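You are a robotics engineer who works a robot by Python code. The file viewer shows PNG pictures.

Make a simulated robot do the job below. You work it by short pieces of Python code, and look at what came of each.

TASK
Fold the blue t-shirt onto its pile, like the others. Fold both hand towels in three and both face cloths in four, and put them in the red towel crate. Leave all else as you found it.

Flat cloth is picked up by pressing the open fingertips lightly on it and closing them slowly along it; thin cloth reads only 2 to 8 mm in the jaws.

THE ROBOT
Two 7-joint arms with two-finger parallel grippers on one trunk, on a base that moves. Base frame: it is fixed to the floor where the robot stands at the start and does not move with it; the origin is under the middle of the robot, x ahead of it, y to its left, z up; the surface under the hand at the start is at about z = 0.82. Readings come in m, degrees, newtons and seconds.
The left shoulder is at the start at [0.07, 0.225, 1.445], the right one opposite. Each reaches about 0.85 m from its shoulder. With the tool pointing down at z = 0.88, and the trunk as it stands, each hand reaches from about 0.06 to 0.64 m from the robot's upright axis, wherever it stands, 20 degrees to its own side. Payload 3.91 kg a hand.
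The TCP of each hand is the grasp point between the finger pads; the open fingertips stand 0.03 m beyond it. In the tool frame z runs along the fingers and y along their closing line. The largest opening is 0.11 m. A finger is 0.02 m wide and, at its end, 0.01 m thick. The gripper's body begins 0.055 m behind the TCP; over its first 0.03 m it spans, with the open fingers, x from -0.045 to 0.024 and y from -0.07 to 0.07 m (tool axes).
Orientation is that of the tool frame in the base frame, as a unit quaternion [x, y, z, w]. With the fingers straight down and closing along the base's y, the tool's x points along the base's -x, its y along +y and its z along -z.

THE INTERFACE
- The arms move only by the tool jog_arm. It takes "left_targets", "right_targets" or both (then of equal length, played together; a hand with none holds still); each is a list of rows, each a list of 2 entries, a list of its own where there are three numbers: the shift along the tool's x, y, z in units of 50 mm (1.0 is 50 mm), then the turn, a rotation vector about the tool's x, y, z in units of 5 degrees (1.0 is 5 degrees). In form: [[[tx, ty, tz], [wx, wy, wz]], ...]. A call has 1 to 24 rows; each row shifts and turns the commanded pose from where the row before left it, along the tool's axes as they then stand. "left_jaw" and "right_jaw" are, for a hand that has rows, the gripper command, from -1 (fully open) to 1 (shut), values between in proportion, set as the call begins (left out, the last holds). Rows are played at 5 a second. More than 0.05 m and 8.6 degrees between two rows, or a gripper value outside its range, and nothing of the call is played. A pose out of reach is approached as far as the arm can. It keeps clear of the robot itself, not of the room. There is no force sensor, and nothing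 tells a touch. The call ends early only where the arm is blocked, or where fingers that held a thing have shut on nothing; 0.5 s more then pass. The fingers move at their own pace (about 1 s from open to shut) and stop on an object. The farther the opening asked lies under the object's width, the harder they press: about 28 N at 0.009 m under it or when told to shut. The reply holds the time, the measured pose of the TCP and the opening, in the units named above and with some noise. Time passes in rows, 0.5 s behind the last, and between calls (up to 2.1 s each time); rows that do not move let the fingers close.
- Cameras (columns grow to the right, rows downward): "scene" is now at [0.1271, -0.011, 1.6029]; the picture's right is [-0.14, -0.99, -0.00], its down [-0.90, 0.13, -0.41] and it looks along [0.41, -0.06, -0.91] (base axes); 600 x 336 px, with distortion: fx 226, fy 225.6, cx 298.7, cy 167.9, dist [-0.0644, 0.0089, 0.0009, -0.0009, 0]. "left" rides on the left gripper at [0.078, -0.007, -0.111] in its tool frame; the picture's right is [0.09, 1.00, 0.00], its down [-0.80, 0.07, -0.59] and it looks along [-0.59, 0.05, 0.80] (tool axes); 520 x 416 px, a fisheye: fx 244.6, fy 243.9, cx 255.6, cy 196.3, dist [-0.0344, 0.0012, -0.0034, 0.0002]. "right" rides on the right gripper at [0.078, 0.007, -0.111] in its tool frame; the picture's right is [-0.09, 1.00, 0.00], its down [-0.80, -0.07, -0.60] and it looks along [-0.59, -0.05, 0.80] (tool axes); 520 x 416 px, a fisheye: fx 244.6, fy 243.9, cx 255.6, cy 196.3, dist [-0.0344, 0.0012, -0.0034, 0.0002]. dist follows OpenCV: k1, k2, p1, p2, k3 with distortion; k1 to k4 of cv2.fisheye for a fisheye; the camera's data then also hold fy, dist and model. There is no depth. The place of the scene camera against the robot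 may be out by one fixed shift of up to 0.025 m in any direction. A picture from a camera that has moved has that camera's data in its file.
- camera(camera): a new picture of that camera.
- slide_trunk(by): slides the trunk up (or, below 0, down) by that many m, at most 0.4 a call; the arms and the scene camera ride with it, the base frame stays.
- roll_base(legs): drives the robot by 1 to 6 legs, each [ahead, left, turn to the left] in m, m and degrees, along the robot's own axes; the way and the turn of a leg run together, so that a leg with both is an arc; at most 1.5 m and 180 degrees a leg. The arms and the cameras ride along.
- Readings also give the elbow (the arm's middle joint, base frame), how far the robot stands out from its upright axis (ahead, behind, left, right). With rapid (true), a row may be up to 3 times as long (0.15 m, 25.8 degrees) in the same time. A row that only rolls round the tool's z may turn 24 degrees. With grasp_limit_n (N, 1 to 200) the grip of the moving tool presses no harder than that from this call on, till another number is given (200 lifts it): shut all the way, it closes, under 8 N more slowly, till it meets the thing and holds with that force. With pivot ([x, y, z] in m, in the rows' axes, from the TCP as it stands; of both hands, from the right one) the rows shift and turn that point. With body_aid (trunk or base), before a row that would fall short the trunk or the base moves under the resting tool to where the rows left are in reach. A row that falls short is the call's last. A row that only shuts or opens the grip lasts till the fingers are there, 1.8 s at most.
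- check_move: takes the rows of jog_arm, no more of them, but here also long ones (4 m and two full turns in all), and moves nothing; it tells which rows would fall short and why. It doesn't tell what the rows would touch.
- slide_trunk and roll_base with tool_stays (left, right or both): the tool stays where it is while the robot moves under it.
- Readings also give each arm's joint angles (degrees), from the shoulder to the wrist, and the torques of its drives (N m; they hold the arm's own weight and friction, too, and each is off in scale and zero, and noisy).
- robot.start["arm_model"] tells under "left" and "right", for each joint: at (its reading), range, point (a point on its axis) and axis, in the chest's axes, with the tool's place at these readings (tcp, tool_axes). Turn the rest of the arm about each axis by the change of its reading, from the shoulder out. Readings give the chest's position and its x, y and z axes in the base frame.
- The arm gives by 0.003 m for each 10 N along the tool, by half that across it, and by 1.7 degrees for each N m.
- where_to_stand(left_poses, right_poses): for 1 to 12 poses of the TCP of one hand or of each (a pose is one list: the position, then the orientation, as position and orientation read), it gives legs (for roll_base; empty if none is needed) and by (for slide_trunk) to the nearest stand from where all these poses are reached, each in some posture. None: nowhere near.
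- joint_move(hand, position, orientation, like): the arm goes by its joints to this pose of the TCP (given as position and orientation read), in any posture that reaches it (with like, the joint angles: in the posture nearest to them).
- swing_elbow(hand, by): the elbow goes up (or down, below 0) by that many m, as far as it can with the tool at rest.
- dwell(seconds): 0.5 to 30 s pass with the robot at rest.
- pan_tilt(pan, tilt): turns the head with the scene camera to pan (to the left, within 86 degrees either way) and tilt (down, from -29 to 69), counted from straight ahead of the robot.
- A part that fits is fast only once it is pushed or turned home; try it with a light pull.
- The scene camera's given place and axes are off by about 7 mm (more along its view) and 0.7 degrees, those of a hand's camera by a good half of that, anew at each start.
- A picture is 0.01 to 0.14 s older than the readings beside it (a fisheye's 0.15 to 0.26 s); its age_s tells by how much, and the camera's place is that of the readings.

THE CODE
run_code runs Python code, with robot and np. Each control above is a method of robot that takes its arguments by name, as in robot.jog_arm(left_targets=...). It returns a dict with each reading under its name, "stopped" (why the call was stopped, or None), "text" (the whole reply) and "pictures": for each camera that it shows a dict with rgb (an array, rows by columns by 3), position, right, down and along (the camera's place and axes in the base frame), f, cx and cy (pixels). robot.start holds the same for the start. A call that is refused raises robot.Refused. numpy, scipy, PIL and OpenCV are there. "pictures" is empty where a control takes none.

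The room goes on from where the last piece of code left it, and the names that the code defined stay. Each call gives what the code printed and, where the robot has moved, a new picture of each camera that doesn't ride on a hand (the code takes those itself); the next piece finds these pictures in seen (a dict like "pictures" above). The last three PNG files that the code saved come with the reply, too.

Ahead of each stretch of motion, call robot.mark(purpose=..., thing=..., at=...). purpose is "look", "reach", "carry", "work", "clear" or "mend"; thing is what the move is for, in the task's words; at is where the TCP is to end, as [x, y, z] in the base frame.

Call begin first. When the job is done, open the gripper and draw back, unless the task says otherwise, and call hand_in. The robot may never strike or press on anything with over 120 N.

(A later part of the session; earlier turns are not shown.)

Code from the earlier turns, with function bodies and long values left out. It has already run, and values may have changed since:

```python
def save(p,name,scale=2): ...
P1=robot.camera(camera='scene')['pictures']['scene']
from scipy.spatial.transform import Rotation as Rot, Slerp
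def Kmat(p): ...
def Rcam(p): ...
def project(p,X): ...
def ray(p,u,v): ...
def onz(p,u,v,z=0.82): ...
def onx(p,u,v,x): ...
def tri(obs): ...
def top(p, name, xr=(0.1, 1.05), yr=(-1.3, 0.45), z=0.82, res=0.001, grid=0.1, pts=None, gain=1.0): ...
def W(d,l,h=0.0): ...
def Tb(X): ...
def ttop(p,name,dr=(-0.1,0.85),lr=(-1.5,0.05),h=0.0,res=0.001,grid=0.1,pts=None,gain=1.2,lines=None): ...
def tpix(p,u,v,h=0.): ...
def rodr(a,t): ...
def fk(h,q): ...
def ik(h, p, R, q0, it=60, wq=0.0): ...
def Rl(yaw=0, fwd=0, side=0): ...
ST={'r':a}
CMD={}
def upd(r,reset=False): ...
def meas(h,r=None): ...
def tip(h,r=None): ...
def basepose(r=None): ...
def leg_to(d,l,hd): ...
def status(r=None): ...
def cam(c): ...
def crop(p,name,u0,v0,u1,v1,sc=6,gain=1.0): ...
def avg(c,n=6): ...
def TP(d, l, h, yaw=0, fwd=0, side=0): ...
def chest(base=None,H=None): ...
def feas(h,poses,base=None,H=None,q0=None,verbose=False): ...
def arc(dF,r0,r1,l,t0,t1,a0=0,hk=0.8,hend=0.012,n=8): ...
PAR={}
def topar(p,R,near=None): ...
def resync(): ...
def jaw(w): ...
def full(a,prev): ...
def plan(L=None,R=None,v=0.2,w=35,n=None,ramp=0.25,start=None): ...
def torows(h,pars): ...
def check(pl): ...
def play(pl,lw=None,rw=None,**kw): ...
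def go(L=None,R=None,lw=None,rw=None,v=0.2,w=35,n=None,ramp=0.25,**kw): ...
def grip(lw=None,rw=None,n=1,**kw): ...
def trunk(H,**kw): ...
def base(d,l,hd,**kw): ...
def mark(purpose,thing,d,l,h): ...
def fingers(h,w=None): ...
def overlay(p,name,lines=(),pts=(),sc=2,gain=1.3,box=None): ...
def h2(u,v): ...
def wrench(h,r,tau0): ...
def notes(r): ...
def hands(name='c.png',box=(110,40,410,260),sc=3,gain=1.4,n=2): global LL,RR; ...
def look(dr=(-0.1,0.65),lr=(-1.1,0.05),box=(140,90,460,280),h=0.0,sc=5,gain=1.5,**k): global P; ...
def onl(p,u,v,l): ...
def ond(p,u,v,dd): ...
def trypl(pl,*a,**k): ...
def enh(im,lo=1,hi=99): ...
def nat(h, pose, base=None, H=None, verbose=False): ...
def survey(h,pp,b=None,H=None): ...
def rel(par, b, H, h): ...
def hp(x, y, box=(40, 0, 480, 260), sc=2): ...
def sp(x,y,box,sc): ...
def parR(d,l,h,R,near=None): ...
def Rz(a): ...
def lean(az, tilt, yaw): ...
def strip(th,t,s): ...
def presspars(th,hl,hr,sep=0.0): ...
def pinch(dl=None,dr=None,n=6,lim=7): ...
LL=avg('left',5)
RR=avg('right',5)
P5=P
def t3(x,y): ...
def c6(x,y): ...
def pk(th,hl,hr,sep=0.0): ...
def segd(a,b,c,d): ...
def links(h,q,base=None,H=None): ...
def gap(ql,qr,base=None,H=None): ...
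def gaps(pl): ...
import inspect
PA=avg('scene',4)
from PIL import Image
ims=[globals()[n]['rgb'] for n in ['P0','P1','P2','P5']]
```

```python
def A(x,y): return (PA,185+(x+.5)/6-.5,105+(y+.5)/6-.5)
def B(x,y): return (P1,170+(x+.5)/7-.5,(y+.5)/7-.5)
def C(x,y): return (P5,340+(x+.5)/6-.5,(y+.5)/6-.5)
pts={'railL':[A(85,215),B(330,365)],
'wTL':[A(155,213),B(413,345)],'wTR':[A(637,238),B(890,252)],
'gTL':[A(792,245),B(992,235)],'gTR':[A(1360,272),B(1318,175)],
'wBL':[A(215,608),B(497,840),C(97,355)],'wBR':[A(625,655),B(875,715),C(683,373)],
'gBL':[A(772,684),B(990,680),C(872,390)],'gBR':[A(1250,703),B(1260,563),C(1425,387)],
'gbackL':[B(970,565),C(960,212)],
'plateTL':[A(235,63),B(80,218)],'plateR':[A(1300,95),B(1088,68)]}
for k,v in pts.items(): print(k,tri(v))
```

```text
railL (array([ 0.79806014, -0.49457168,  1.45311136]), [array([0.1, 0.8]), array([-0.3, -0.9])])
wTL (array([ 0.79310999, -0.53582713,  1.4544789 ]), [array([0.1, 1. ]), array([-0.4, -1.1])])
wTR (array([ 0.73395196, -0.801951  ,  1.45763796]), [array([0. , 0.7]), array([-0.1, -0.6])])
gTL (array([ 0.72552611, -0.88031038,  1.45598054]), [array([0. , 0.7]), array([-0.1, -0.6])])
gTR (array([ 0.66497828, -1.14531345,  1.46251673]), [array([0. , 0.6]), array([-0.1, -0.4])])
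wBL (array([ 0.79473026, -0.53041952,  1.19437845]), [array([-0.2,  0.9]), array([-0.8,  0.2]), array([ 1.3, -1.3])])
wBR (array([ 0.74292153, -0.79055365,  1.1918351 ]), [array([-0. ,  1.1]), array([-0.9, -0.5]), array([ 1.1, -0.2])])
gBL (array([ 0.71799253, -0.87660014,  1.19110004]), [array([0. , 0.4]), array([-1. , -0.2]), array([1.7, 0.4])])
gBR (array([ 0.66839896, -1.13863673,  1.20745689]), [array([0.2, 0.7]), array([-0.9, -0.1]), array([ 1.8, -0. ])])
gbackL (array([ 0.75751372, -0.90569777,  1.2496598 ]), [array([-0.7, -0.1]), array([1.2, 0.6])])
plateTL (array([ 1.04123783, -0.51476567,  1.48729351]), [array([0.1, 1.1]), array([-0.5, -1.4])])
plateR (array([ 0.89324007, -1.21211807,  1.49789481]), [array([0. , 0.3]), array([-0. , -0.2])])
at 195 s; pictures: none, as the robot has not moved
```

```python
TW={}
for k,v in pts.items(): TW[k]=Tb(tri(v)[0]); print(k,np.round(TW[k],3))
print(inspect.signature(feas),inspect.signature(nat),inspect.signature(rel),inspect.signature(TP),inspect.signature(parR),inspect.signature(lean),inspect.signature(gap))
import json
am=robot.start['arm_model']
for h in ('left',):
    print(am[h])
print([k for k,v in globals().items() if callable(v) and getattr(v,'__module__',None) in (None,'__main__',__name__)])
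```

```text
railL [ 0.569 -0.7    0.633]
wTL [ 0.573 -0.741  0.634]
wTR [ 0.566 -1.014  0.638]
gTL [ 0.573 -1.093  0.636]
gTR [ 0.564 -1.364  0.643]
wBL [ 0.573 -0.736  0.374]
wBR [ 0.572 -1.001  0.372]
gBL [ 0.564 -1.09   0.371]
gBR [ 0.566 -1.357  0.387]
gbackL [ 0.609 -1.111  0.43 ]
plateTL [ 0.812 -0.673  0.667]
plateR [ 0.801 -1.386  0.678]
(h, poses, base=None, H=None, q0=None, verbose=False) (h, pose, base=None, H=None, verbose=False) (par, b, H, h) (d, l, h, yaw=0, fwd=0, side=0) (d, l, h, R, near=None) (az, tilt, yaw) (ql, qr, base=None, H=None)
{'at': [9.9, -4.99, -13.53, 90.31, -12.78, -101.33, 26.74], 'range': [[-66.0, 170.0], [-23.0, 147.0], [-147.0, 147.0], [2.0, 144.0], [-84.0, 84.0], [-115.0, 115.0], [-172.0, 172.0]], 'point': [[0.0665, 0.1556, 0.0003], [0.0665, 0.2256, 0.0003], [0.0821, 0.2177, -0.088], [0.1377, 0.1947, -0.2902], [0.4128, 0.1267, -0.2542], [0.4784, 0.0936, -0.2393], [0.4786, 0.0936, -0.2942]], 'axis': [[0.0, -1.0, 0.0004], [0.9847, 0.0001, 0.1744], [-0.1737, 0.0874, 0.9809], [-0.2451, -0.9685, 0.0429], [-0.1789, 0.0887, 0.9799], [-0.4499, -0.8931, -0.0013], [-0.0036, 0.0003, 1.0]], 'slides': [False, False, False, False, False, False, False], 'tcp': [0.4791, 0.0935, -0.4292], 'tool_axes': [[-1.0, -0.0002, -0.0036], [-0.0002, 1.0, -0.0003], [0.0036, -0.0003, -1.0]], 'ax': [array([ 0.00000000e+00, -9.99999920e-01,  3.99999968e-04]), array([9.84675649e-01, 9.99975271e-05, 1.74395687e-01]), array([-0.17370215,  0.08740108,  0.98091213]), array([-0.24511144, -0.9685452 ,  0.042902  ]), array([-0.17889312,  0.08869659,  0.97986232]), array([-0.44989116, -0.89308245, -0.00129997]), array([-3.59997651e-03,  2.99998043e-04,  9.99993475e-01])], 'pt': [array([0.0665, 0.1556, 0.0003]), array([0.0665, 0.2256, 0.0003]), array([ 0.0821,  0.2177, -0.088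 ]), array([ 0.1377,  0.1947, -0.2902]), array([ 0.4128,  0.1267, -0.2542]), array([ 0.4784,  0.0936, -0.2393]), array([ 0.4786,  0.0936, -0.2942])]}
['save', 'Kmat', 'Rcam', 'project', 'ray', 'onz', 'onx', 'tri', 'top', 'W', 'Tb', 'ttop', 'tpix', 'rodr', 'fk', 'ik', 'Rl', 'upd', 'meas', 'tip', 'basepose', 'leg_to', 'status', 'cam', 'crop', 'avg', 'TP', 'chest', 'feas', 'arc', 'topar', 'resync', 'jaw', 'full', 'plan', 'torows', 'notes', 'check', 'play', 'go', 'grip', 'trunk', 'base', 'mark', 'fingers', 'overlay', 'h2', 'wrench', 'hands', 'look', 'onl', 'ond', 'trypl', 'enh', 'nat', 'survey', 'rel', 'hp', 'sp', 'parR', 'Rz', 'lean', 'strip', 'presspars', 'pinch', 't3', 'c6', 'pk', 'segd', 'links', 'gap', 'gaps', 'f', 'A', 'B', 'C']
at 195 s; pictures: none, as the robot has not moved
```

```python
r=TP(0.57,-1.11,0.39,-90,145,0); print(r)
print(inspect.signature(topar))
Rt=np.array([W(1,0,0)-W(0,0,0),W(0,1,0)-W(0,0,0),W(0,0,1)-W(0,0,0)]).T
print(np.round(Rt.T@r[1],2))
try: print(topar(*r))
except Exception as e: print('E',e)
b=(-0.20,-1.2,0)
for H in (1.25,1.32,1.40):
    survey('left',[(0.47,-1.11,0.33,-90,130,0),(0.575,-1.112,0.39,-90,145,0),(0.38,-1.11,0.5,-90,70,0)],b,H)
    survey('right',[(0.47,-1.335,0.33,90,130,0),(0.575,-1.335,0.39,90,145,0),(0.38,-1.335,0.5,90,70,0)],b,H)
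crop(PA,'s.png',280,230,410,330,sc=8,gain=1.3)
crop(P5,'s2.png',390,90,540,180,sc=8,gain=1.3)
```

```text
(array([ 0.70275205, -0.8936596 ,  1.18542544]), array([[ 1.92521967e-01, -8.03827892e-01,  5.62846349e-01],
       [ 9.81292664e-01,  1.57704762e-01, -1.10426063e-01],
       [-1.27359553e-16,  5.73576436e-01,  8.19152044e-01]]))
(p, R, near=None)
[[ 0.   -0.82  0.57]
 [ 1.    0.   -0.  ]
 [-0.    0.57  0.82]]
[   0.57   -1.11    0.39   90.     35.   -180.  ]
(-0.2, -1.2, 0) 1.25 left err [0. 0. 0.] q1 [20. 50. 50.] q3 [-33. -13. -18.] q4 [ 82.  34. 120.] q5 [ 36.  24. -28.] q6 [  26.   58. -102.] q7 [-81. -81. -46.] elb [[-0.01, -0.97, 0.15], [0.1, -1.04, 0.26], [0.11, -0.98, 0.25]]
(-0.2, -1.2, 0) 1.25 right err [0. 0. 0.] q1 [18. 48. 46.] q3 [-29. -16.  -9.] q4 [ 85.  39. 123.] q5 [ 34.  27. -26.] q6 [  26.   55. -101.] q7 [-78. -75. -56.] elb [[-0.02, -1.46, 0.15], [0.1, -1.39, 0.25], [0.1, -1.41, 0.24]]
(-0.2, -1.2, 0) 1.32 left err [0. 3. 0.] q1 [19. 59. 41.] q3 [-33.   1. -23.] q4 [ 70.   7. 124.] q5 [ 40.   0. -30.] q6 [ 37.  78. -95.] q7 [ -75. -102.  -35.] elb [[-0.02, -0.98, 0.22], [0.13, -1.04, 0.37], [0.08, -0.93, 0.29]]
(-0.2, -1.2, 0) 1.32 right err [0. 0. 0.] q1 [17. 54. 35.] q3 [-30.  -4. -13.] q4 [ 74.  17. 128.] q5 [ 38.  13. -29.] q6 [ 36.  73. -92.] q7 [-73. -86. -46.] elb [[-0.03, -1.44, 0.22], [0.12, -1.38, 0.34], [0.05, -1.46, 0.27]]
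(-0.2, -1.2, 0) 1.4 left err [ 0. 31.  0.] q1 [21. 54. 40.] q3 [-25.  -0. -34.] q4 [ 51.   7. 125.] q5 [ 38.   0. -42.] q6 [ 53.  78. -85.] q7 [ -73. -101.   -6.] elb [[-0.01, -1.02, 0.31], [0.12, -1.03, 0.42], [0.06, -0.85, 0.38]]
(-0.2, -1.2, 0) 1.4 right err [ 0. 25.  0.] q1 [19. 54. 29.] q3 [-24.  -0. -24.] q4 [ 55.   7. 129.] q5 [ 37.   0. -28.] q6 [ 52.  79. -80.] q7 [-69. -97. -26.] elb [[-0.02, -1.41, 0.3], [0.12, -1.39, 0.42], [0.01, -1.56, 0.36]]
at 195 s; pictures: s.png, s2.png
```

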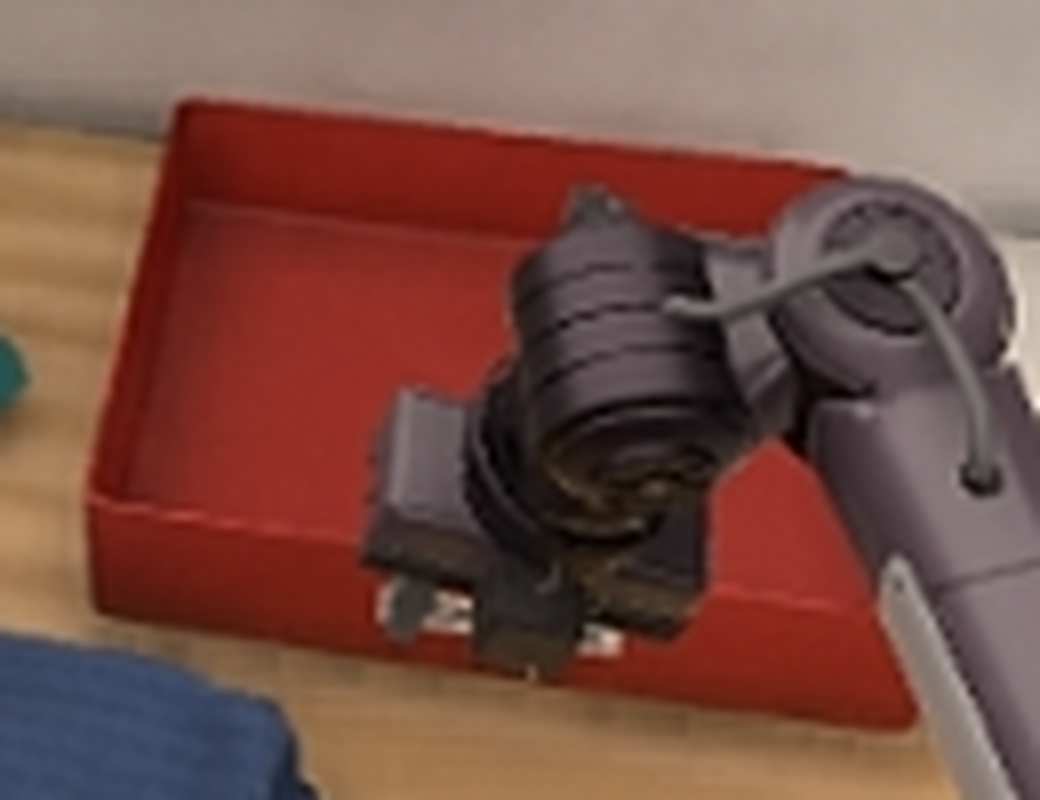

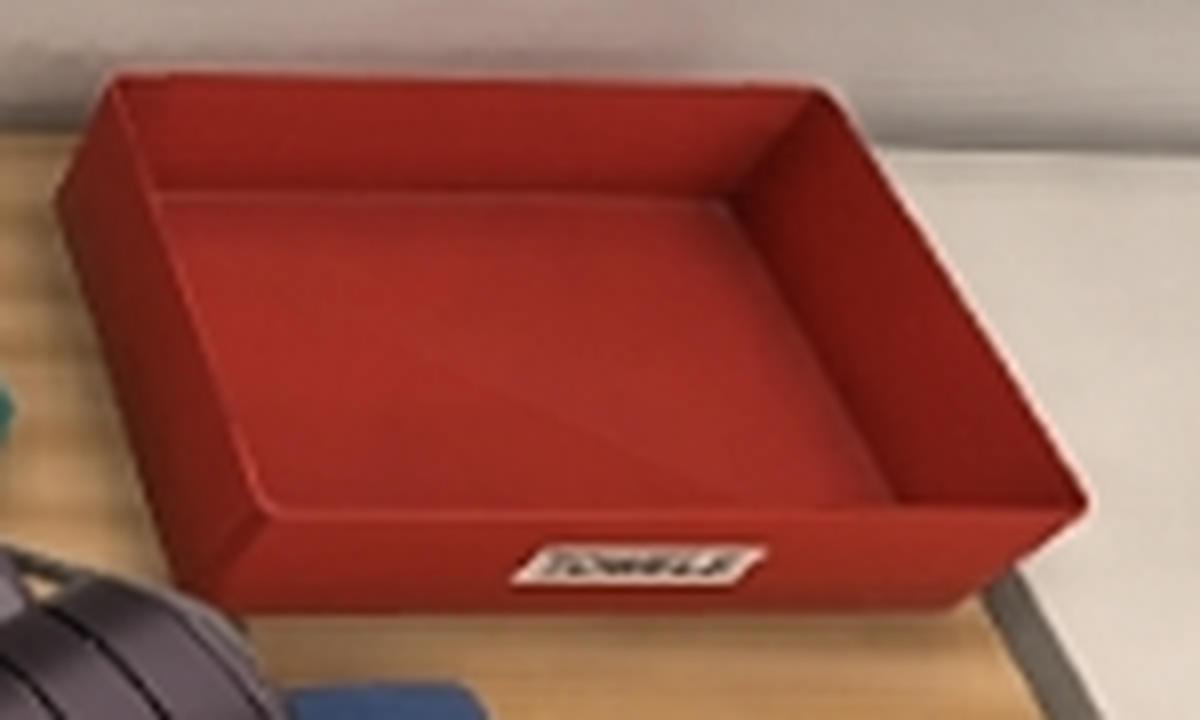

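```python
def a_(x,y): return (PA,280+(x+.5)/8-.5,230+(y+.5)/8-.5)
def c_(x,y): return (P5,390+(x+.5)/8-.5,90+(y+.5)/8-.5)
for k,v in {'FL':[a_(180,102),c_(115,77)],'NL':[a_(88,497),c_(268,513)],'bNR':[a_(912,728),c_(952,610)]}.items():
    X,e=tri(v); print(k,np.round(Tb(X),3),e)
for k,v in {'FL':c_(115,77),'NL':c_(268,513),'FR':c_(825,88),'NR':c_(1088,507)}.items(): print(k,np.round(tpix(*v,0.10),3),np.round(tpix(*v,0.11),3))
for k,v in {'bNL':a_(98,612),'bNR':a_(912,728),'iFR':c_(725,200),'iFL':a_(188,203)}.items(): print(k,np.round(tpix(*v,0.002),3))
_topar0=topar
def topar(p,R,near=None):
    a=np.array(_topar0(p,R,near),float)
    if near is None: return a
    near=np.array(near,float)
    b=a.copy(); b[3]+=180; b[4]=180-b[4]; b[5]+=180
    best=None
    for c in (a,b):
        c=c.copy()
        for i in (3,4,5): c[i]-=360*np.round((c[i]-near[i])/360)
        e=np.abs(c[3:]-near[3:]).sum()
        if best is None or e<best[0]: best=(e,c)
    return best[1]
print(topar(*TP(0.57,-1.11,0.39,-90,145,3),near=(0,0,0,-90,140,0)))
import dis
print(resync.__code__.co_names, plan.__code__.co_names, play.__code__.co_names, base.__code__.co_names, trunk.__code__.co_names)
print(robot.start.keys())
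print(robot.start['text'][:1500])
```

```text
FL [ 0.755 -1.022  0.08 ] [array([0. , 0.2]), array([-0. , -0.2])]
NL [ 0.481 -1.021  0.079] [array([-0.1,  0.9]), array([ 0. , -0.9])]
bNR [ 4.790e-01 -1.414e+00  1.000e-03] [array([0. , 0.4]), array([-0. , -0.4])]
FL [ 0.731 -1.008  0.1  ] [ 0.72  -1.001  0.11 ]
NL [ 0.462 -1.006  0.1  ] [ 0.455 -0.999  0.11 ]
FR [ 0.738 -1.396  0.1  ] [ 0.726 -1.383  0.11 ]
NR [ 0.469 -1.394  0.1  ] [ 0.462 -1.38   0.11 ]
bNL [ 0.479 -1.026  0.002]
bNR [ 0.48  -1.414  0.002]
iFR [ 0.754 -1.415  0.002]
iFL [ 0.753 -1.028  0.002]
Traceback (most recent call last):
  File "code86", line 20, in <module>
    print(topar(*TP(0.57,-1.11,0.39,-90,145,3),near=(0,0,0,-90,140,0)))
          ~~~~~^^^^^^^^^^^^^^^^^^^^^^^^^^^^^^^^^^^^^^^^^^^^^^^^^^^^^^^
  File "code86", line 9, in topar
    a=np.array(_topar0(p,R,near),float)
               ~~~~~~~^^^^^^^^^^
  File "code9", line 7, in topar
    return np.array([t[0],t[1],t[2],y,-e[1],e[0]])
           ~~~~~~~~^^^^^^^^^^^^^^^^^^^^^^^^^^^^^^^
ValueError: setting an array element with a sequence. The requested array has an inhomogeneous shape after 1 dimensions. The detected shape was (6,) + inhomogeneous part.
at 195 s; pictures: none, as the robot has not moved
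```

```python
import dis
dis.dis(resync)
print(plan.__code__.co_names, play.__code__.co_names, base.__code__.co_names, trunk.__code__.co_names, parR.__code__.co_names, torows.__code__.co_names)
print({k:v for k,v in robot.start.items() if 'stand' in k or 'trunk' in k or 'out' in k})
```

```text
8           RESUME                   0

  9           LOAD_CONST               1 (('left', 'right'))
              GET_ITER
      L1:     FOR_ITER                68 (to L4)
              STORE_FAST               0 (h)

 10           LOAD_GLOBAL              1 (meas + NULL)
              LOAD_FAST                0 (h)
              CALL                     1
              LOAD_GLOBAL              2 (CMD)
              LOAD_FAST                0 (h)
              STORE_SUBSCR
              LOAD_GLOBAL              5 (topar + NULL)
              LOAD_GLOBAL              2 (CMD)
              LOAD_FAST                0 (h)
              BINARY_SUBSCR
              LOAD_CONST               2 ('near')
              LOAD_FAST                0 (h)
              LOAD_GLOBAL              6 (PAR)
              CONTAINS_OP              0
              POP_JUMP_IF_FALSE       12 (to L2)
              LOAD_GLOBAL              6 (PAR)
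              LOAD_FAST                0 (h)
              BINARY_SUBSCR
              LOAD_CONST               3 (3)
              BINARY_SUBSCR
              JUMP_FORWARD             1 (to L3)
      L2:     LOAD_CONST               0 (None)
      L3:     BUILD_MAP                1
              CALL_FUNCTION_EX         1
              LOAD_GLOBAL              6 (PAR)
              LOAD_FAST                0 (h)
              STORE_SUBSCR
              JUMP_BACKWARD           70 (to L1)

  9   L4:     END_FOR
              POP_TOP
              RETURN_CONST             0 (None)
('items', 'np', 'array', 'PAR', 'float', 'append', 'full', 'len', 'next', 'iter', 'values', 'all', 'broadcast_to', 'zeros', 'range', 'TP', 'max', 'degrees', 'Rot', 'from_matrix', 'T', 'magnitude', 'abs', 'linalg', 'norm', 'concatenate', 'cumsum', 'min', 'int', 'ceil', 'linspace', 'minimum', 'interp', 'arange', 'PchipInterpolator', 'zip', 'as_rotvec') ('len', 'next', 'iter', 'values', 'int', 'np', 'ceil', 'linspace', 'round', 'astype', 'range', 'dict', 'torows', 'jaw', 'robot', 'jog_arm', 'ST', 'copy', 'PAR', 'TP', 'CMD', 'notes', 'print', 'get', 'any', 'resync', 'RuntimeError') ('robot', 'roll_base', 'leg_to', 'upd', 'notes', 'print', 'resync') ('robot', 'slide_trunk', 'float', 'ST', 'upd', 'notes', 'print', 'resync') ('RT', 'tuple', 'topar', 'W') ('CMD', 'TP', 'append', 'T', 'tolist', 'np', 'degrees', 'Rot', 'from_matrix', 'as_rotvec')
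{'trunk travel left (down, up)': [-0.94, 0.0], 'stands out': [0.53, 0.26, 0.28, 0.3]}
at 195 s; pictures: none, as the robot has not moved
```

```python
topar=_topar0
def topar2(p,R,near):
    near=np.array(near,float)
    a=np.array(_topar0(p,R,near[3]),float)
    b=a.copy(); b[3]+=180; b[4]=180-b[4]; b[5]+=180
    best=None
    for c in (a,b):
        c=c.copy()
        for i in (3,4,5): c[i]-=360*np.round((c[i]-near[i])/360)
        e=np.abs(c[3:]-near[3:]).sum()
        if best is None or e<best[0]: best=(e,c)
    return best[1]
def resync():
    for h in ('left','right'):
        CMD[h]=meas(h); PAR[h]=topar2(*CMD[h],PAR[h])
print(topar2(*TP(0.57,-1.11,0.39,-90,145,3),near=(0,0,0,-90,140,0)))
def both(wps,lc,half,b,H,yl=-90,yr=90):
    survey('left',[(w[0],lc+half,w[1],yl,w[2],0) for w in wps],b,H)
    survey('right',[(w[0],lc-half,w[1],yr,w[2],0) for w in wps],b,H)
print('pull')
b=(-0.2,-1.2,0)
both([(0.575,0.39,145),(0.50,0.42,120),(0.45,0.50,80),(0.45,0.52,65),(0.45,0.55,70)],-1.224,0.115,b,1.27)
print('lay')
b=(-0.25,-0.58,0)
for H in (1.445,1.38):
    both([(0.42,0.69,70),(0.45,0.53,60),(0.27,0.34,40),(0.05,0.13,15),(0.25,0.01,-20),(0.42,0.003,8),(0.25,0.14,15),(0.085,0.012,35),(0.09,0.003,0)],-0.56,0.125,b,H)
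```

```text
[  0.57  -1.11   0.39 -90.   145.     3.  ]
pull
(-0.2, -1.2, 0) 1.27 left err [0. 0. 0. 0. 0.] q1 [51. 26. 56. 57. 60.] q3 [-10. -32. -35. -14. -16.] q4 [ 30.  92. 112. 103. 103.] q5 [ 21.  33. -23. -31. -32.] q6 [ 63.   2. -79. -97. -94.] q7 [-84. -86. -26. -45. -43.] elb [[0.11, -1.04, 0.28], [0.02, -0.96, 0.19], [0.11, -0.87, 0.31], [0.13, -0.99, 0.31], [0.14, -0.98, 0.32]]
(-0.2, -1.2, 0) 1.27 right err [0. 0. 0. 0. 0.] q1 [48. 24. 49. 54. 57.] q3 [-13. -28. -22.  -5.  -7.] q4 [ 35.  95. 115. 106. 106.] q5 [ 24.  29. -30. -32. -34.] q6 [ 59.   1. -76. -97. -94.] q7 [-77. -82. -29. -53. -50.] elb [[0.1, -1.39, 0.27], [0.01, -1.47, 0.19], [0.09, -1.54, 0.28], [0.12, -1.41, 0.29], [0.13, -1.42, 0.3]]
lay
(-0.25, -0.58, 0) 1.445 left err [ 0.  0.  0.  0.  0. 37.  0.  0.  0.] q1 [ 53.  43.   4. -21.  43.  50.   7. -22.  -9.] q3 [ -8. -17. -12. -27.  -6.  -7. -12. -44. -19.] q4 [105. 100. 124. 124.  14.   7.  93.  97.  89.] q5 [-36. -36. -34. -32. -15.   0. -44.  30. -33.] q6 [-88. -76. -86. -74. -78. -44. -81. -36. -73.] q7 [-44. -34. -40. -17. -69. -81. -34. -63. -38.] elb [[0.07, -0.34, 0.46], [0.03, -0.29, 0.42], [-0.14, -0.3, 0.33], [-0.26, -0.19, 0.38], [0.04, -0.38, 0.42], [0.06, -0.39, 0.45], [-0.13, -0.32, 0.33], [-0.27, -0.23, 0.37], [-0.21, -0.29, 0.33]]
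(-0.25, -0.58, 0) 1.445 right err [ 0.  0.  0.  0.  2. 42.  0.  0.  0.] q1 [ 56.  46.   9. -14.  47.  50.   9. -19.  -7.] q3 [-16. -25. -22. -38.  -4. -10. -19. -49. -25.] q4 [103.  98. 122. 122.   7.   7.  92.  94.  87.] q5 [-33. -31. -30. -26.   0.   0. -39.  35. -28.] q6 [-88. -78. -88. -78. -74. -43. -82. -37. -74.] q7 [-39. -32. -33. -15. -79. -77. -32. -66. -36.] elb [[0.08, -0.83, 0.48], [0.04, -0.87, 0.43], [-0.12, -0.87, 0.34], [-0.23, -0.96, 0.37], [0.05, -0.75, 0.44], [0.06, -0.75, 0.45], [-0.12, -0.84, 0.33], [-0.26, -0.9, 0.35], [-0.2, -0.86, 0.33]]
(-0.25, -0.58, 0) 1.38 left err [0. 0. 0. 0. 0. 8. 0. 0. 0.] q1 [ 63.  49.   9. -31.  33.  55.   5. -24. -14.] q3 [ -5.  -9.  -9. -15.   1.  -6.  -4. -45.  -9.] q4 [ 99.  98. 128. 135.  42.   7. 103. 111. 101.] q5 [-35. -38. -26. -29. -36.   0. -38.  35. -44.] q6 [-93. -85. -98. -86. -96. -53. -94. -44. -85.] q7 [-50. -41. -55. -37. -51. -81. -48. -67. -37.] elb [[0.09, -0.36, 0.44], [0.06, -0.33, 0.38], [-0.12, -0.35, 0.27], [-0.31, -0.26, 0.3], [-0.0, -0.38, 0.32], [0.07, -0.39, 0.41], [-0.14, -0.36, 0.26], [-0.28, -0.21, 0.32], [-0.23, -0.33, 0.26]]
(-0.25, -0.58, 0) 1.38 right err [ 0.  0.  0.  0.  0. 12.  0.  0.  0.] q1 [ 65.  51.  13. -23.  35.  55.   7. -38. -11.] q3 [-12. -17. -17. -26.  -2.  -9. -12. -25. -16.] q4 [ 97.  96. 126. 132.  39.   7. 101. 109.  99.] q5 [-33. -35. -27. -28. -34.   0. -36.  29. -40.] q6 [ -93.  -85. -100.  -90.  -95.  -53.  -94.  -34.  -86.] q7 [ -45.  -38.  -46.  -27.  -49.  -77.  -43. -101.  -33.] elb [[0.1, -0.8, 0.45], [0.06, -0.83, 0.39], [-0.1, -0.82, 0.27], [-0.27, -0.91, 0.29], [0.0, -0.77, 0.33], [0.07, -0.75, 0.41], [-0.13, -0.8, 0.27], [-0.35, -0.79, 0.31], [-0.22, -0.83, 0.26]]
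at 195 s; pictures: none, as the robot has not moved
```

```python
mark('reach','green hand towel',0.57,-1.11,0.39)
base(-0.205,-1.2,0)
upd(robot.pan_tilt(pan=0,tilt=40))
status()
pl=plan(L=[(0.30,-1.16,0.23,-45,60,0),(0.45,-1.112,0.32,-90,122,0)],R=[(0.40,-1.37,0.24,135,60,0),(0.45,-1.335,0.32,90,122,0)],v=0.2,w=40)
check(pl); gaps(pl)
```

```text
t 198.0 base [-0.208 -1.197  0.   ] H 1.4448 head [0.0, 40.0]
left tip [ 0.1937 -1.2783  0.1696] err mm [ 0.   0.5 -0.2] w 0.0358 q [16.3, 1.1, -56.7, 93.0, -20.3, -96.6, 57.3] elbow [-0.04 -0.98  0.34] tau [10.18, -8.69, 2.12, 9.05, 0.37, 0.0, 0.08]
right tip [ 0.3699 -1.3981  0.1902] err mm [0.2 0.2 0. ] w 0.0357 q [26.9, 11.1, -1.3, 76.0, -84.0, -72.9, -77.8] elbow [ 0.02 -1.48  0.37] tau [15.35, 1.91, 1.62, 6.58, 0.34, 0.05, -0.05]
check 19 rows: every row is in reach
gap [0.096 0.118 0.114 0.111 0.112 0.119 0.12  0.098 0.069 0.062] q [  64.  -10. -145.   38.  -82. -113.  143.] [ 19.   3. -40.  51.  56.  40. -54.]
at 198 s; pictures: scene
```

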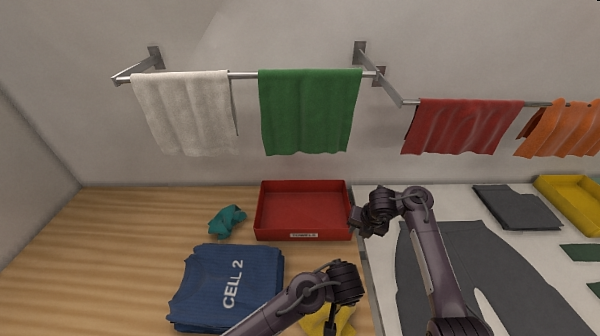

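```python
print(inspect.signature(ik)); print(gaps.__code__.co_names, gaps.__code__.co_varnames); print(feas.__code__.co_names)
print(pl['left'][:3] if isinstance(pl,dict) else type(pl))
print(ST.keys())
PB=avg('scene',3)
```

```text
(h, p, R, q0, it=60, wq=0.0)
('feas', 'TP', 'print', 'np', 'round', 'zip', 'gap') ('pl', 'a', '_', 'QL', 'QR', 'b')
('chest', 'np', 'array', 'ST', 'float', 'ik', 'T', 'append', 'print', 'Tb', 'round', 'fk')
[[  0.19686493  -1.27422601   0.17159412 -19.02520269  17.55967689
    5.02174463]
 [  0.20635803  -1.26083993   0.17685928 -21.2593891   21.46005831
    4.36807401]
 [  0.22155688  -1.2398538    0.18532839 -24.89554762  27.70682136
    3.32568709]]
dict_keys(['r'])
at 198 s; pictures: none, as the robot has not moved
```

```python
def qpath(pl,h,step=2):
    a,Q=feas(h,[TP(*x) for x in pl[h]])[0:2] if False else (None,None)
    r=feas(h,[TP(*x) for x in pl[h]])
    return r
r=qpath(pl,'left'); print(type(r),len(r)); 
for x in r: print(type(x), np.shape(x))
```

```text
<class 'tuple'> 2
<class 'numpy.ndarray'> (19,)
<class 'numpy.ndarray'> (19, 7)
at 198 s; pictures: none, as the robot has not moved
```

```python
def qp(pl,hs=None,step=2):
    for h in (hs or pl.keys()):
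        e,Q=feas(h,[TP(*x) for x in pl[h]])
        print(h,'maxerr',np.round(e.max(),4))
        for j in (2,3,4,5,6): print('  q%d'%(j+1),np.round(Q[::step,j]).astype(int),int(Q[-1,j]))
for L in ([(0.30,-1.16,0.23,-45,60,0),(0.45,-1.112,0.32,-90,122,0)],
          [(0.26,-1.15,0.17,-30,35,0),(0.36,-1.11,0.20,-60,75,0),(0.45,-1.112,0.30,-90,122,0)],
          [(0.27,-1.20,0.15,-30,45,-10),(0.38,-1.13,0.19,-60,80,-5),(0.45,-1.112,0.30,-90,122,0)],
          [(0.27,-1.12,0.15,-30,30,0),(0.38,-1.08,0.19,-60,80,0),(0.45,-1.112,0.30,-90,122,0)]):
    pl=plan(L=L,v=0.2,w=40); qp(pl)
```

```text
left maxerr 14.0908
  q3 [ -57  -64  -85 -117 -139 -145 -145 -145 -145 -145] -144
  q4 [ 94 102 108 110 107 100  87  70  44  38] 38
  q5 [-21 -22 -17  -5   1 -24 -50 -65 -82 -82] -81
  q6 [ -96  -89  -81  -79  -83  -90  -99 -106 -112 -113] -112
  q7 [ 57  60  68  77  85 110 127 135 146 143] 143
left maxerr 0.0211
  q3 [ -56  -55  -69 -100 -129 -145 -145 -114  -95  -50] -42
  q4 [ 94 103 108 106 101  90  73  59  39  18] 18
  q5 [-21 -23 -15   9  33  60  81  82  82  76] 72
  q6 [-95 -86 -73 -68 -69 -71 -66 -34 -11  37] 45
  q7 [ 57  56  57  51  44  28   4 -19 -25 -33] -36
left maxerr 8.3167
  q3 [ -57  -68  -96 -117 -132 -145 -145 -145 -145 -145] -144
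  q4 [ 94 101 102  96  89  79  64  47  21   4] 4
  q5 [-20 -14  12  34  49  61  77  82  82  80] 80
  q6 [-94 -78 -64 -63 -65 -70 -66 -63 -59 -56] -55
  q7 [58 63 61 53 45 36 14  4  1  1] 0
left maxerr 0.0234
  q3 [ -56  -50  -47  -58  -80 -100 -110 -115 -117 -103  -74  -43] -42
  q4 [ 93 100 104 105 103  98  87  74  59  42  15  18] 17
  q5 [-21 -24 -26 -16   8  38  59  72  80  82  82  73] 73
  q6 [-96 -89 -77 -68 -61 -55 -48 -41 -36 -19  14  45] 45
  q7 [ 56  52  50  47  37  20   5  -3  -9 -17 -21 -36] -36
at 198 s; pictures: none, as the robot has not moved
```

```python
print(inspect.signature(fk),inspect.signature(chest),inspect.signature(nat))
print(ST['r'].keys())
x=nat('left',TP(0.45,-1.112,0.47,-90,125,0)); print(x)
c=chest(); print(c)
```

```text
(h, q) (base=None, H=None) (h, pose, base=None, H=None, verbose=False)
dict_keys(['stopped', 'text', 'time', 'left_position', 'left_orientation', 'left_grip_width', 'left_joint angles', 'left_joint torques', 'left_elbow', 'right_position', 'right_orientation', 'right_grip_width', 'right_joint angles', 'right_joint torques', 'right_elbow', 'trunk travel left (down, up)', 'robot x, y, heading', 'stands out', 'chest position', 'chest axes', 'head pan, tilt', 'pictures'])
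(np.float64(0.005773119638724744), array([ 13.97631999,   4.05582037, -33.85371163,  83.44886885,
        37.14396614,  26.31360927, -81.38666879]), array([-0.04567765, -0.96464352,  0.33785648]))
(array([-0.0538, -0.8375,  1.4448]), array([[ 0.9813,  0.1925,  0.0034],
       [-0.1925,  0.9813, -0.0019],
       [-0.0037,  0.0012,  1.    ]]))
at 198 s; pictures: none, as the robot has not moved
```

```python
def qnow(h): return np.array(ST['r'][h+'_joint angles'],float)
def fkw(h,q):
    cp,cR=chest(); o=fk(h,q); return cp+cR@o[0], cR@o[1]
for h in ('left','right'):
    p,R=fkw(h,qnow(h)); print(np.round(p-meas(h)[0],4), np.degrees(Rot.from_matrix(R.T@meas(h)[1]).magnitude()))
def jplan(L=None,R=None,qL=None,qR=None,v=0.22,w=38,n=None):
    T={k:x for k,x in (('left',L),('right',R)) if x is not None}; QT={'left':qL,'right':qR}
    def mk(n):
        out={}
        s=np.arange(1,n+1)/n; s=0.5*s+0.5*(3*s*s-2*s**3)
        for h,x in T.items():
            q0=qnow(h); pose=TP(*x)
            q1=np.array(QT[h],float) if QT[h] is not None else nat(h,pose)[1]
            pa,Ra=fkw(h,q0); pb,Rb=fkw(h,q1); p0,R0_=TP(*PAR[h])
            e0=(p0-pa,Rot.from_matrix(R0_@Ra.T).as_rotvec()); e1=(pose[0]-pb,Rot.from_matrix(pose[1]@Rb.T).as_rotvec())
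            rows=[]; near=PAR[h]
            for t in s:
                p,Rm=fkw(h,q0+(q1-q0)*t)
                p=p+e0[0]*(1-t)+e1[0]*t; Rm=Rot.from_rotvec(e0[1]*(1-t)+e1[1]*t).as_matrix()@Rm
                near=topar2(p,Rm,np.array(PAR[h])*(1-t)+np.array(x,float)*t); rows.append(near)
            rows[-1]=np.array(x,float); out[h]=np.array(rows)
        return out
    def mx(pl):
        m=0
        for h,rr in pl.items():
            ps=[TP(*PAR[h])]+[TP(*x) for x in rr]
            for a,b in zip(ps,ps[1:]):
                m=max(m,np.linalg.norm(a[0]-b[0])*5/v,np.degrees(Rot.from_matrix(a[1].T@b[1]).magnitude())*5/w)
        return m
    if n is None: n=int(np.ceil(20*mx(mk(20))))
    return mk(max(n,2))
pl=jplan(L=(0.45,-1.112,0.47,-90,125,0),R=(0.45,-1.335,0.47,90,125,0))
for h in pl: print(np.round(pl[h][::2],2))
check(pl); gaps(pl); qp(pl)
```

```text
[-0.0025  0.0007  0.0013] 0.1342910533284098
[-0.0024  0.0013  0.0015] 0.16269894999673723
[[   0.2    -1.28    0.17  -20.01   16.57    3.08]
 [   0.21   -1.3     0.17  -24.37   17.82   -2.26]
 [   0.23   -1.31    0.17  -29.89   20.18   -8.64]
 [   0.26   -1.33    0.18  -36.65   23.98  -15.72]
 [   0.29   -1.34    0.2   -44.82   29.37  -23.19]
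 [   0.33   -1.34    0.22  -54.7    36.32  -30.93]
 [   0.37   -1.33    0.25  -66.71   44.55  -39.13]
 [   0.4    -1.31    0.28  -81.71   53.57  -48.64]
 [   0.43   -1.29    0.31 -101.59   62.59  -61.52]
 [   0.45   -1.26    0.35 -130.68   70.18  -82.44]
 [   0.46   -1.22    0.38    7.11  106.34   64.28]
 [   0.47   -1.19    0.41  -34.35  108.72   32.02]
 [   0.46   -1.16    0.44  -61.68  114.25   13.63]
 [   0.46   -1.13    0.46  -78.88  120.12    4.52]
 [   0.45   -1.11    0.47  -90.    125.      0.  ]]
[[  0.37  -1.39   0.19 160.79  15.2    7.82]
 [  0.38  -1.37   0.19 158.11  17.22  12.19]
 [  0.4   -1.34   0.2  155.19  20.44  17.46]
 [  0.42  -1.32   0.21 152.45  25.03  23.4 ]
 [  0.44  -1.29   0.22 150.4   31.03  29.86]
 [  0.46  -1.27   0.24 149.59  38.3   36.88]
 [  0.48  -1.26   0.27 150.77  46.5   44.85]
 [  0.5   -1.26   0.3  155.1   55.11  54.77]
 [  0.51  -1.26   0.33 164.8   63.28  68.8 ]
 [  0.52  -1.27   0.36 183.57  69.59  90.7 ]
 [  0.51  -1.29   0.39  32.   108.13 -58.83]
 [  0.5   -1.3    0.42  58.41 110.57 -31.32]
 [  0.48  -1.32   0.44  74.99 115.47 -14.4 ]
 [  0.47  -1.33   0.46  84.49 120.65  -5.08]
 [  0.45  -1.34   0.47  90.   125.     0.  ]]
check 29 rows: every row is in reach
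gap [ 0.089  0.088  0.082  0.068  0.05   0.029  0.009 -0.003 -0.002  0.008
  0.028  0.056  0.088  0.115  0.123] q [ 46.  20. -88.  72.  82.  -8. -52.] [   5.  -14.   -0.   89.   -8.   30. -106.]
left maxerr 0.0007
  q3 [-56 -54 -53 -54 -58 -64 -71 -78 -84 -88 -92 -94 -96 -97 -88] -88
  q4 [92 91 90 90 89 89 88 87 86 83 80 77 75 72 72] 71
  q5 [-21 -23 -25 -24 -20 -12   0  14  29  42  55  66  75  82  82] 81
  q6 [-94 -88 -80 -71 -61 -52 -44 -38 -33 -29 -26 -23 -20 -17  -8] -7
  q7 [ 56  53  51  48  45  40  32  23  12   0 -12 -23 -34 -42 -52] -51
right maxerr 0.0003
  q3 [-2 -2 -2 -3 -3 -4 -3 -3 -2 -1 -1  0  0  0  0] 0
  q4 [75 76 77 78 78 79 80 81 82 83 84 85 87 88 89] 89
  q5 [-81 -75 -68 -60 -52 -43 -35 -28 -22 -18 -14 -12 -10  -9  -8] -8
  q6 [-71 -68 -63 -57 -50 -43 -35 -26 -17  -8   2  11  18  25  30] 30
  q7 [ -79  -80  -81  -83  -85  -87  -89  -92  -95  -97  -99 -101 -103 -105
 -106] -106
at 198 s; pictures: scene
```

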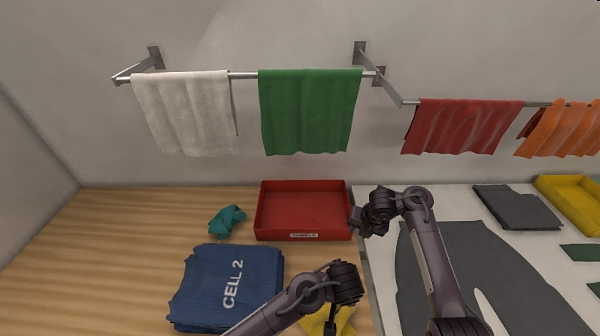

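```python
def Rzb(a): return Rot.from_euler('z',a,degrees=True).as_matrix()
def z2par(x,near):
    d,l,h,yaw0,tilt,az=x
    R=Rzb(az)@TP(0,0,0,yaw0,tilt,0)[1]
    zt=R[:,2]
    return topar2(W(d,l,h)-0.03*zt,R,near)
def par2z(par,ynear):
    p,R=TP(*par); z=Rt.T@R[:,2]
    tilt=np.degrees(np.arccos(np.clip(-z[2],-1,1))); az=np.degrees(np.arctan2(z[1],z[0]))
    R0_=Rzb(az)@TP(0,0,0,0,tilt,0)[1]; M=R0_.T@R
    y=-np.degrees(np.arctan2(M[1,0],M[0,0])); y-=360*np.round((y-ynear)/360)
    return np.array([par[0],par[1],par[2],y,tilt,az])
for h,yn in (('left',-30),('right',130)):
    z=par2z(PAR[h],yn); print(np.round(z,3), np.round(z2par(z,PAR[h])-PAR[h],4))
def zplan(L=None,R=None,yn=(-60,120),**k):
    st={h:par2z(PAR[h],y) for h,y in zip(('left','right'),yn)}
    p0=plan(L=L,R=R,start=st,**k); out={}
    for h,rr in p0.items():
        out[h]=np.array([z2par(x,(0,0,0,x[3]+x[5]*np.cos(np.radians(x[4])),x[4],0)) for x in rr])
    return out
Rw=[(0.40,-1.36,0.21,135,35,15),(0.44,-1.335,0.33,100,85,5),(0.45,-1.335,0.47,90,125,0)]
for L in ([(0.26,-1.15,0.19,-40,22,-5),(0.41,-1.15,0.32,-75,80,-15),(0.45,-1.112,0.47,-90,125,0)],
          [(0.26,-1.15,0.19,-30,20,-20),(0.41,-1.17,0.32,-75,80,-25),(0.45,-1.112,0.47,-90,125,0)],
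          [(0.26,-1.10,0.19,-40,20,0),(0.41,-1.10,0.32,-75,80,-10),(0.45,-1.112,0.47,-90,125,0)]):
    pl=zplan(L=L,R=Rw,v=0.22,w=38); qp(pl); gaps(pl)
```

```text
[  0.194  -1.279   0.17  -36.433  17.044  17.409] [0. 0. 0. 0. 0. 0.]
[  0.37   -1.398   0.19  139.021  15.731  22.127] [-0.  0.  0.  0.  0.  0.]
left maxerr 0.0026
  q3 [-55 -44 -31 -32 -46 -66 -80 -86 -88 -89 -88 -87 -86] -86
  q4 [ 93 101 106 105 107 108 106 101  96  90  83  75  72] 72
  q5 [-21 -29 -40 -41 -30  -3  23  40  51  61  71  78  81] 80
  q6 [-96 -92 -86 -80 -68 -58 -47 -35 -27 -19 -13  -8  -6] -6
  q7 [ 56  44  29  26  22   7 -13 -27 -35 -42 -47 -51 -52] -52
right maxerr 0.0011
  q3 [ -2  -7 -14 -20 -25 -27 -28 -28 -28 -28 -28 -28 -28] -27
  q4 [ 76  83  91  96 100 101 101 100  98  95  92  88  87] 87
  q5 [-81 -68 -48 -29 -10   6  15  21  25  28  30  31  32] 31
  q6 [-72 -67 -60 -53 -46 -38 -28 -16  -5   5  15  23  26] 26
  q7 [-79 -83 -85 -87 -89 -90 -89 -87 -86 -84 -82 -80 -80] -80
gap [0.098 0.135 0.152 0.139 0.131 0.129 0.131 0.131 0.129 0.129 0.13  0.126
 0.122] q [ 44.  20. -86.  72.  81.  -6. -52.] [ 11.   8. -28.  87.  32.  26. -80.]
left maxerr 0.0016
  q3 [-56 -48 -34 -21 -18 -22 -32 -43 -50 -54 -55 -56 -56 -56 -55 -54] -54
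  q4 [ 93  99 105 106 104 104 107 107 106 102  99  96  91  86  81  79] 79
  q5 [-21 -26 -37 -46 -49 -47 -34 -14   3  15  22  31  40  49  56  59] 58
  q6 [-96 -93 -88 -85 -83 -74 -62 -49 -36 -23 -14  -6   1   7  13  15] 15
  q7 [ 56  48  33  21  17  15   7  -9 -25 -37 -44 -50 -56 -62 -66 -67] -66
right maxerr 0.0008
  q3 [ -2  -5  -9 -13 -18 -22 -26 -27 -28 -28 -28 -28 -28 -28 -28 -28] -27
  q4 [ 76  79  85  90  94  98 101 102 101 100  99  96  94  91  88  87] 87
  q5 [-82 -74 -63 -50 -36 -21  -6   7  15  20  24  26  28  30  31  32] 31
  q6 [-72 -69 -65 -60 -55 -50 -45 -37 -28 -18  -9   0   9  17  24  26] 26
  q7 [-79 -81 -84 -85 -87 -88 -89 -89 -89 -87 -86 -85 -83 -81 -80 -80] -80
gap [0.096 0.132 0.148 0.157 0.147 0.137 0.132 0.129 0.128 0.127 0.125 0.125
 0.125 0.127 0.117 0.11 ] q [ 25.  14. -54.  79.  59.  15. -67.] [ 11.   8. -28.  87.  32.  26. -80.]
left maxerr 0.003
  q3 [-55 -46 -29 -19 -22 -35 -56 -70 -75 -78 -79 -79 -78 -78] -78
  q4 [ 93 101 108 108 108 110 111 109 104  99  93  85  77  74] 74
  q5 [-21 -26 -35 -42 -42 -31  -3  25  40  50  59  67  74  76] 76
  q6 [-96 -94 -89 -87 -81 -70 -58 -46 -34 -25 -16  -9  -3   0] 0
  q7 [ 56  47  32  22  20  18   3 -18 -31 -39 -46 -51 -54 -55] -55
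right maxerr 0.0009
  q3 [ -2  -5 -11 -16 -21 -25 -27 -28 -28 -28 -28 -28 -28 -28] -27
  q4 [ 76  81  87  93  97 100 102 101 100  98  95  92  89  87] 87
  q5 [-82 -72 -58 -43 -26  -9   6  15  21  25  27  30  31  32] 31
  q6 [-72 -69 -63 -58 -52 -46 -38 -28 -17  -6   5  15  23  26] 26
  q7 [-79 -82 -84 -86 -87 -89 -89 -89 -87 -86 -84 -82 -81 -80] -80
gap [0.098 0.142 0.171 0.18  0.171 0.17  0.17  0.172 0.173 0.168 0.159 0.148
 0.129 0.12 ] q [ 39.  19. -78.  74.  76.  -0. -55.] [ 11.   8. -28.  87.  32.  26. -80.]
at 198 s; pictures: none, as the robot has not moved
```

```python
L=[(0.27,-1.16,0.19,-20,20,-30),(0.41,-1.185,0.32,-70,80,-32),(0.45,-1.112,0.47,-90,125,0)]
pl=zplan(L=L,R=Rw,v=0.25,w=41); qp(pl); gaps(pl)
trypl(pl,0.08,0.08)
trunk(1.29)
status()
PAR
PC=avg('scene',3)
hands('c.png',(0,0,520,416),2)
```

```text
left maxerr 0.0011
  q3 [-56 -52 -42 -30 -20 -14 -14 -17 -24 -30 -34 -37 -38 -39 -40 -40 -40 -40
 -39] -38
  q4 [ 93  97 102 104 104 102 101 102 104 105 104 101  99  97  95  92  89  85
  83] 82
  q5 [-21 -24 -31 -39 -47 -51 -52 -49 -39 -26 -13  -4   1   8  15  23  31  39
  43] 43
  q6 [-96 -93 -89 -86 -84 -84 -81 -72 -59 -46 -33 -21 -11  -4   2   8  14  20
  24] 24
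  q7 [ 57  52  42  31  21  16  14  11   2 -11 -25 -36 -43 -50 -56 -63 -69 -74
 -77] -77
right maxerr 0.0019
  q3 [  0  -1  -4  -8 -11 -15 -18 -22 -25 -26 -27 -27 -27 -27 -27 -27 -27 -27
 -27] -26
  q4 [ 76  77  81  85  89  92  95  99 101 102 102 101  99  98  96  93  91  89
  88] 87
  q5 [-82 -78 -71 -63 -54 -44 -33 -19  -6   6  14  19  22  24  26  28  29  30
  31] 30
  q6 [-74 -73 -70 -66 -63 -59 -55 -50 -45 -38 -29 -21 -12  -4   3  10  17  23
  26] 26
  q7 [-81 -82 -84 -85 -86 -87 -88 -89 -89 -90 -90 -88 -87 -86 -85 -83 -82 -81
 -81] -80
gap [0.089 0.119 0.136 0.144 0.149 0.144 0.135 0.128 0.125 0.123 0.123 0.123
 0.121 0.121 0.121 0.122 0.125 0.124 0.112] q [ 16.   7. -39.  82.  43.  24. -77.] [ 11.   7. -27.  87.  31.  27. -81.]
check 38 rows: every row is in reach
t 209.9 base [-0.208 -1.197  0.   ] H 1.2898 head [0.0, 40.0]
left tip [ 0.4492 -1.111   0.3149] err mm [0. 0. 0.] w 0.08 q [17.7, 8.8, -42.0, 82.7, 46.6, 22.4, -75.3] elbow [-0.03 -0.94  0.19] tau [13.88, -2.98, 3.06, 9.15, 0.46, 0.82, 0.06]
right tip [ 0.4503 -1.3352  0.3161] err mm [0. 0. 0.] w 0.08 q [10.9, 8.4, -28.3, 87.9, 32.6, 25.8, -79.7] elbow [-0.06 -1.46  0.18] tau [11.69, -1.47, 1.88, 7.47, 0.4, 0.84, 0.01]
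at 210 s; pictures: scene
```

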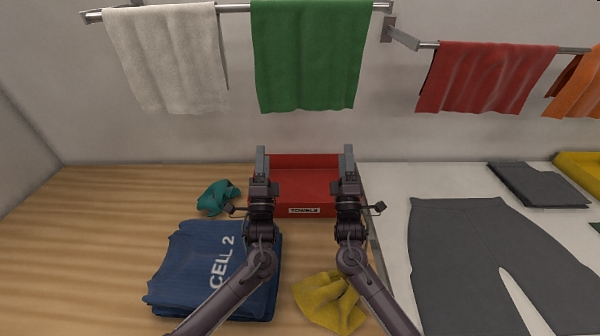

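View /workdir/runs/start0/c.png

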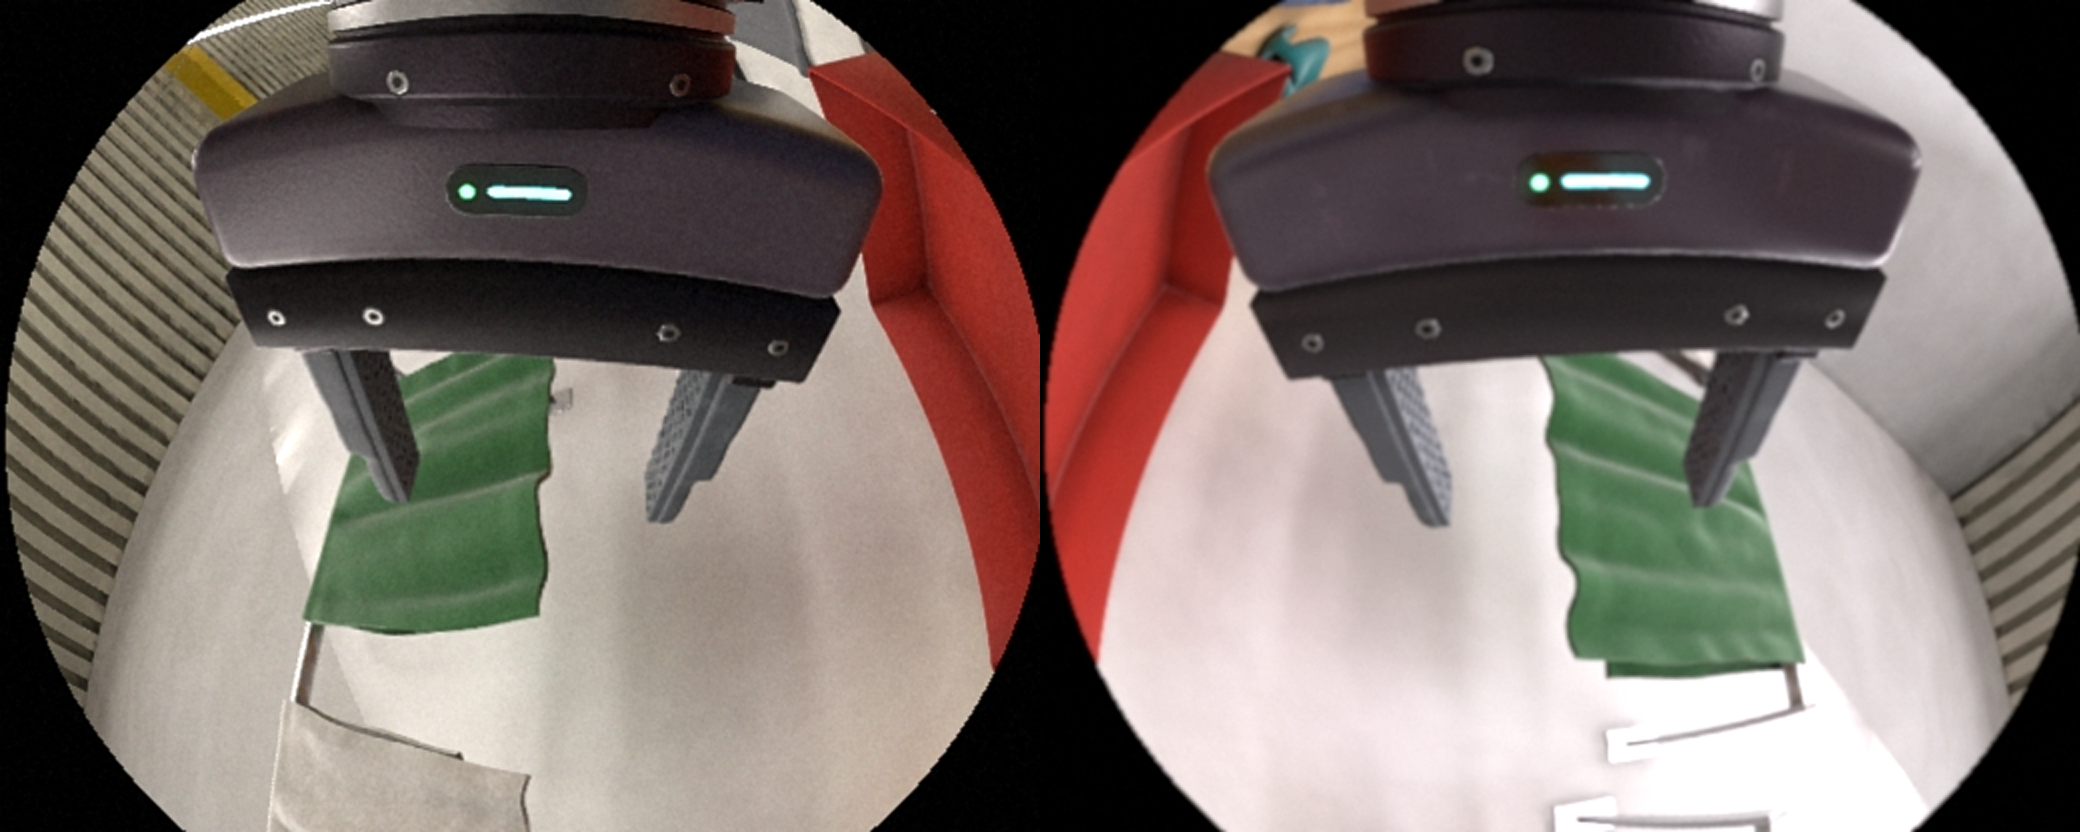

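```python
crop(PC,'s.png',110,70,380,130,sc=6,gain=1.3)
L3,R3=LL,RR
F=(0,0,520,416)
print(hp(539,615,F,2)[1:], hp(1576,657,F,2)[1:])
```

```text
(249.75, 107.75) (251.25, 86.75)
at 210 s; pictures: s.png
```

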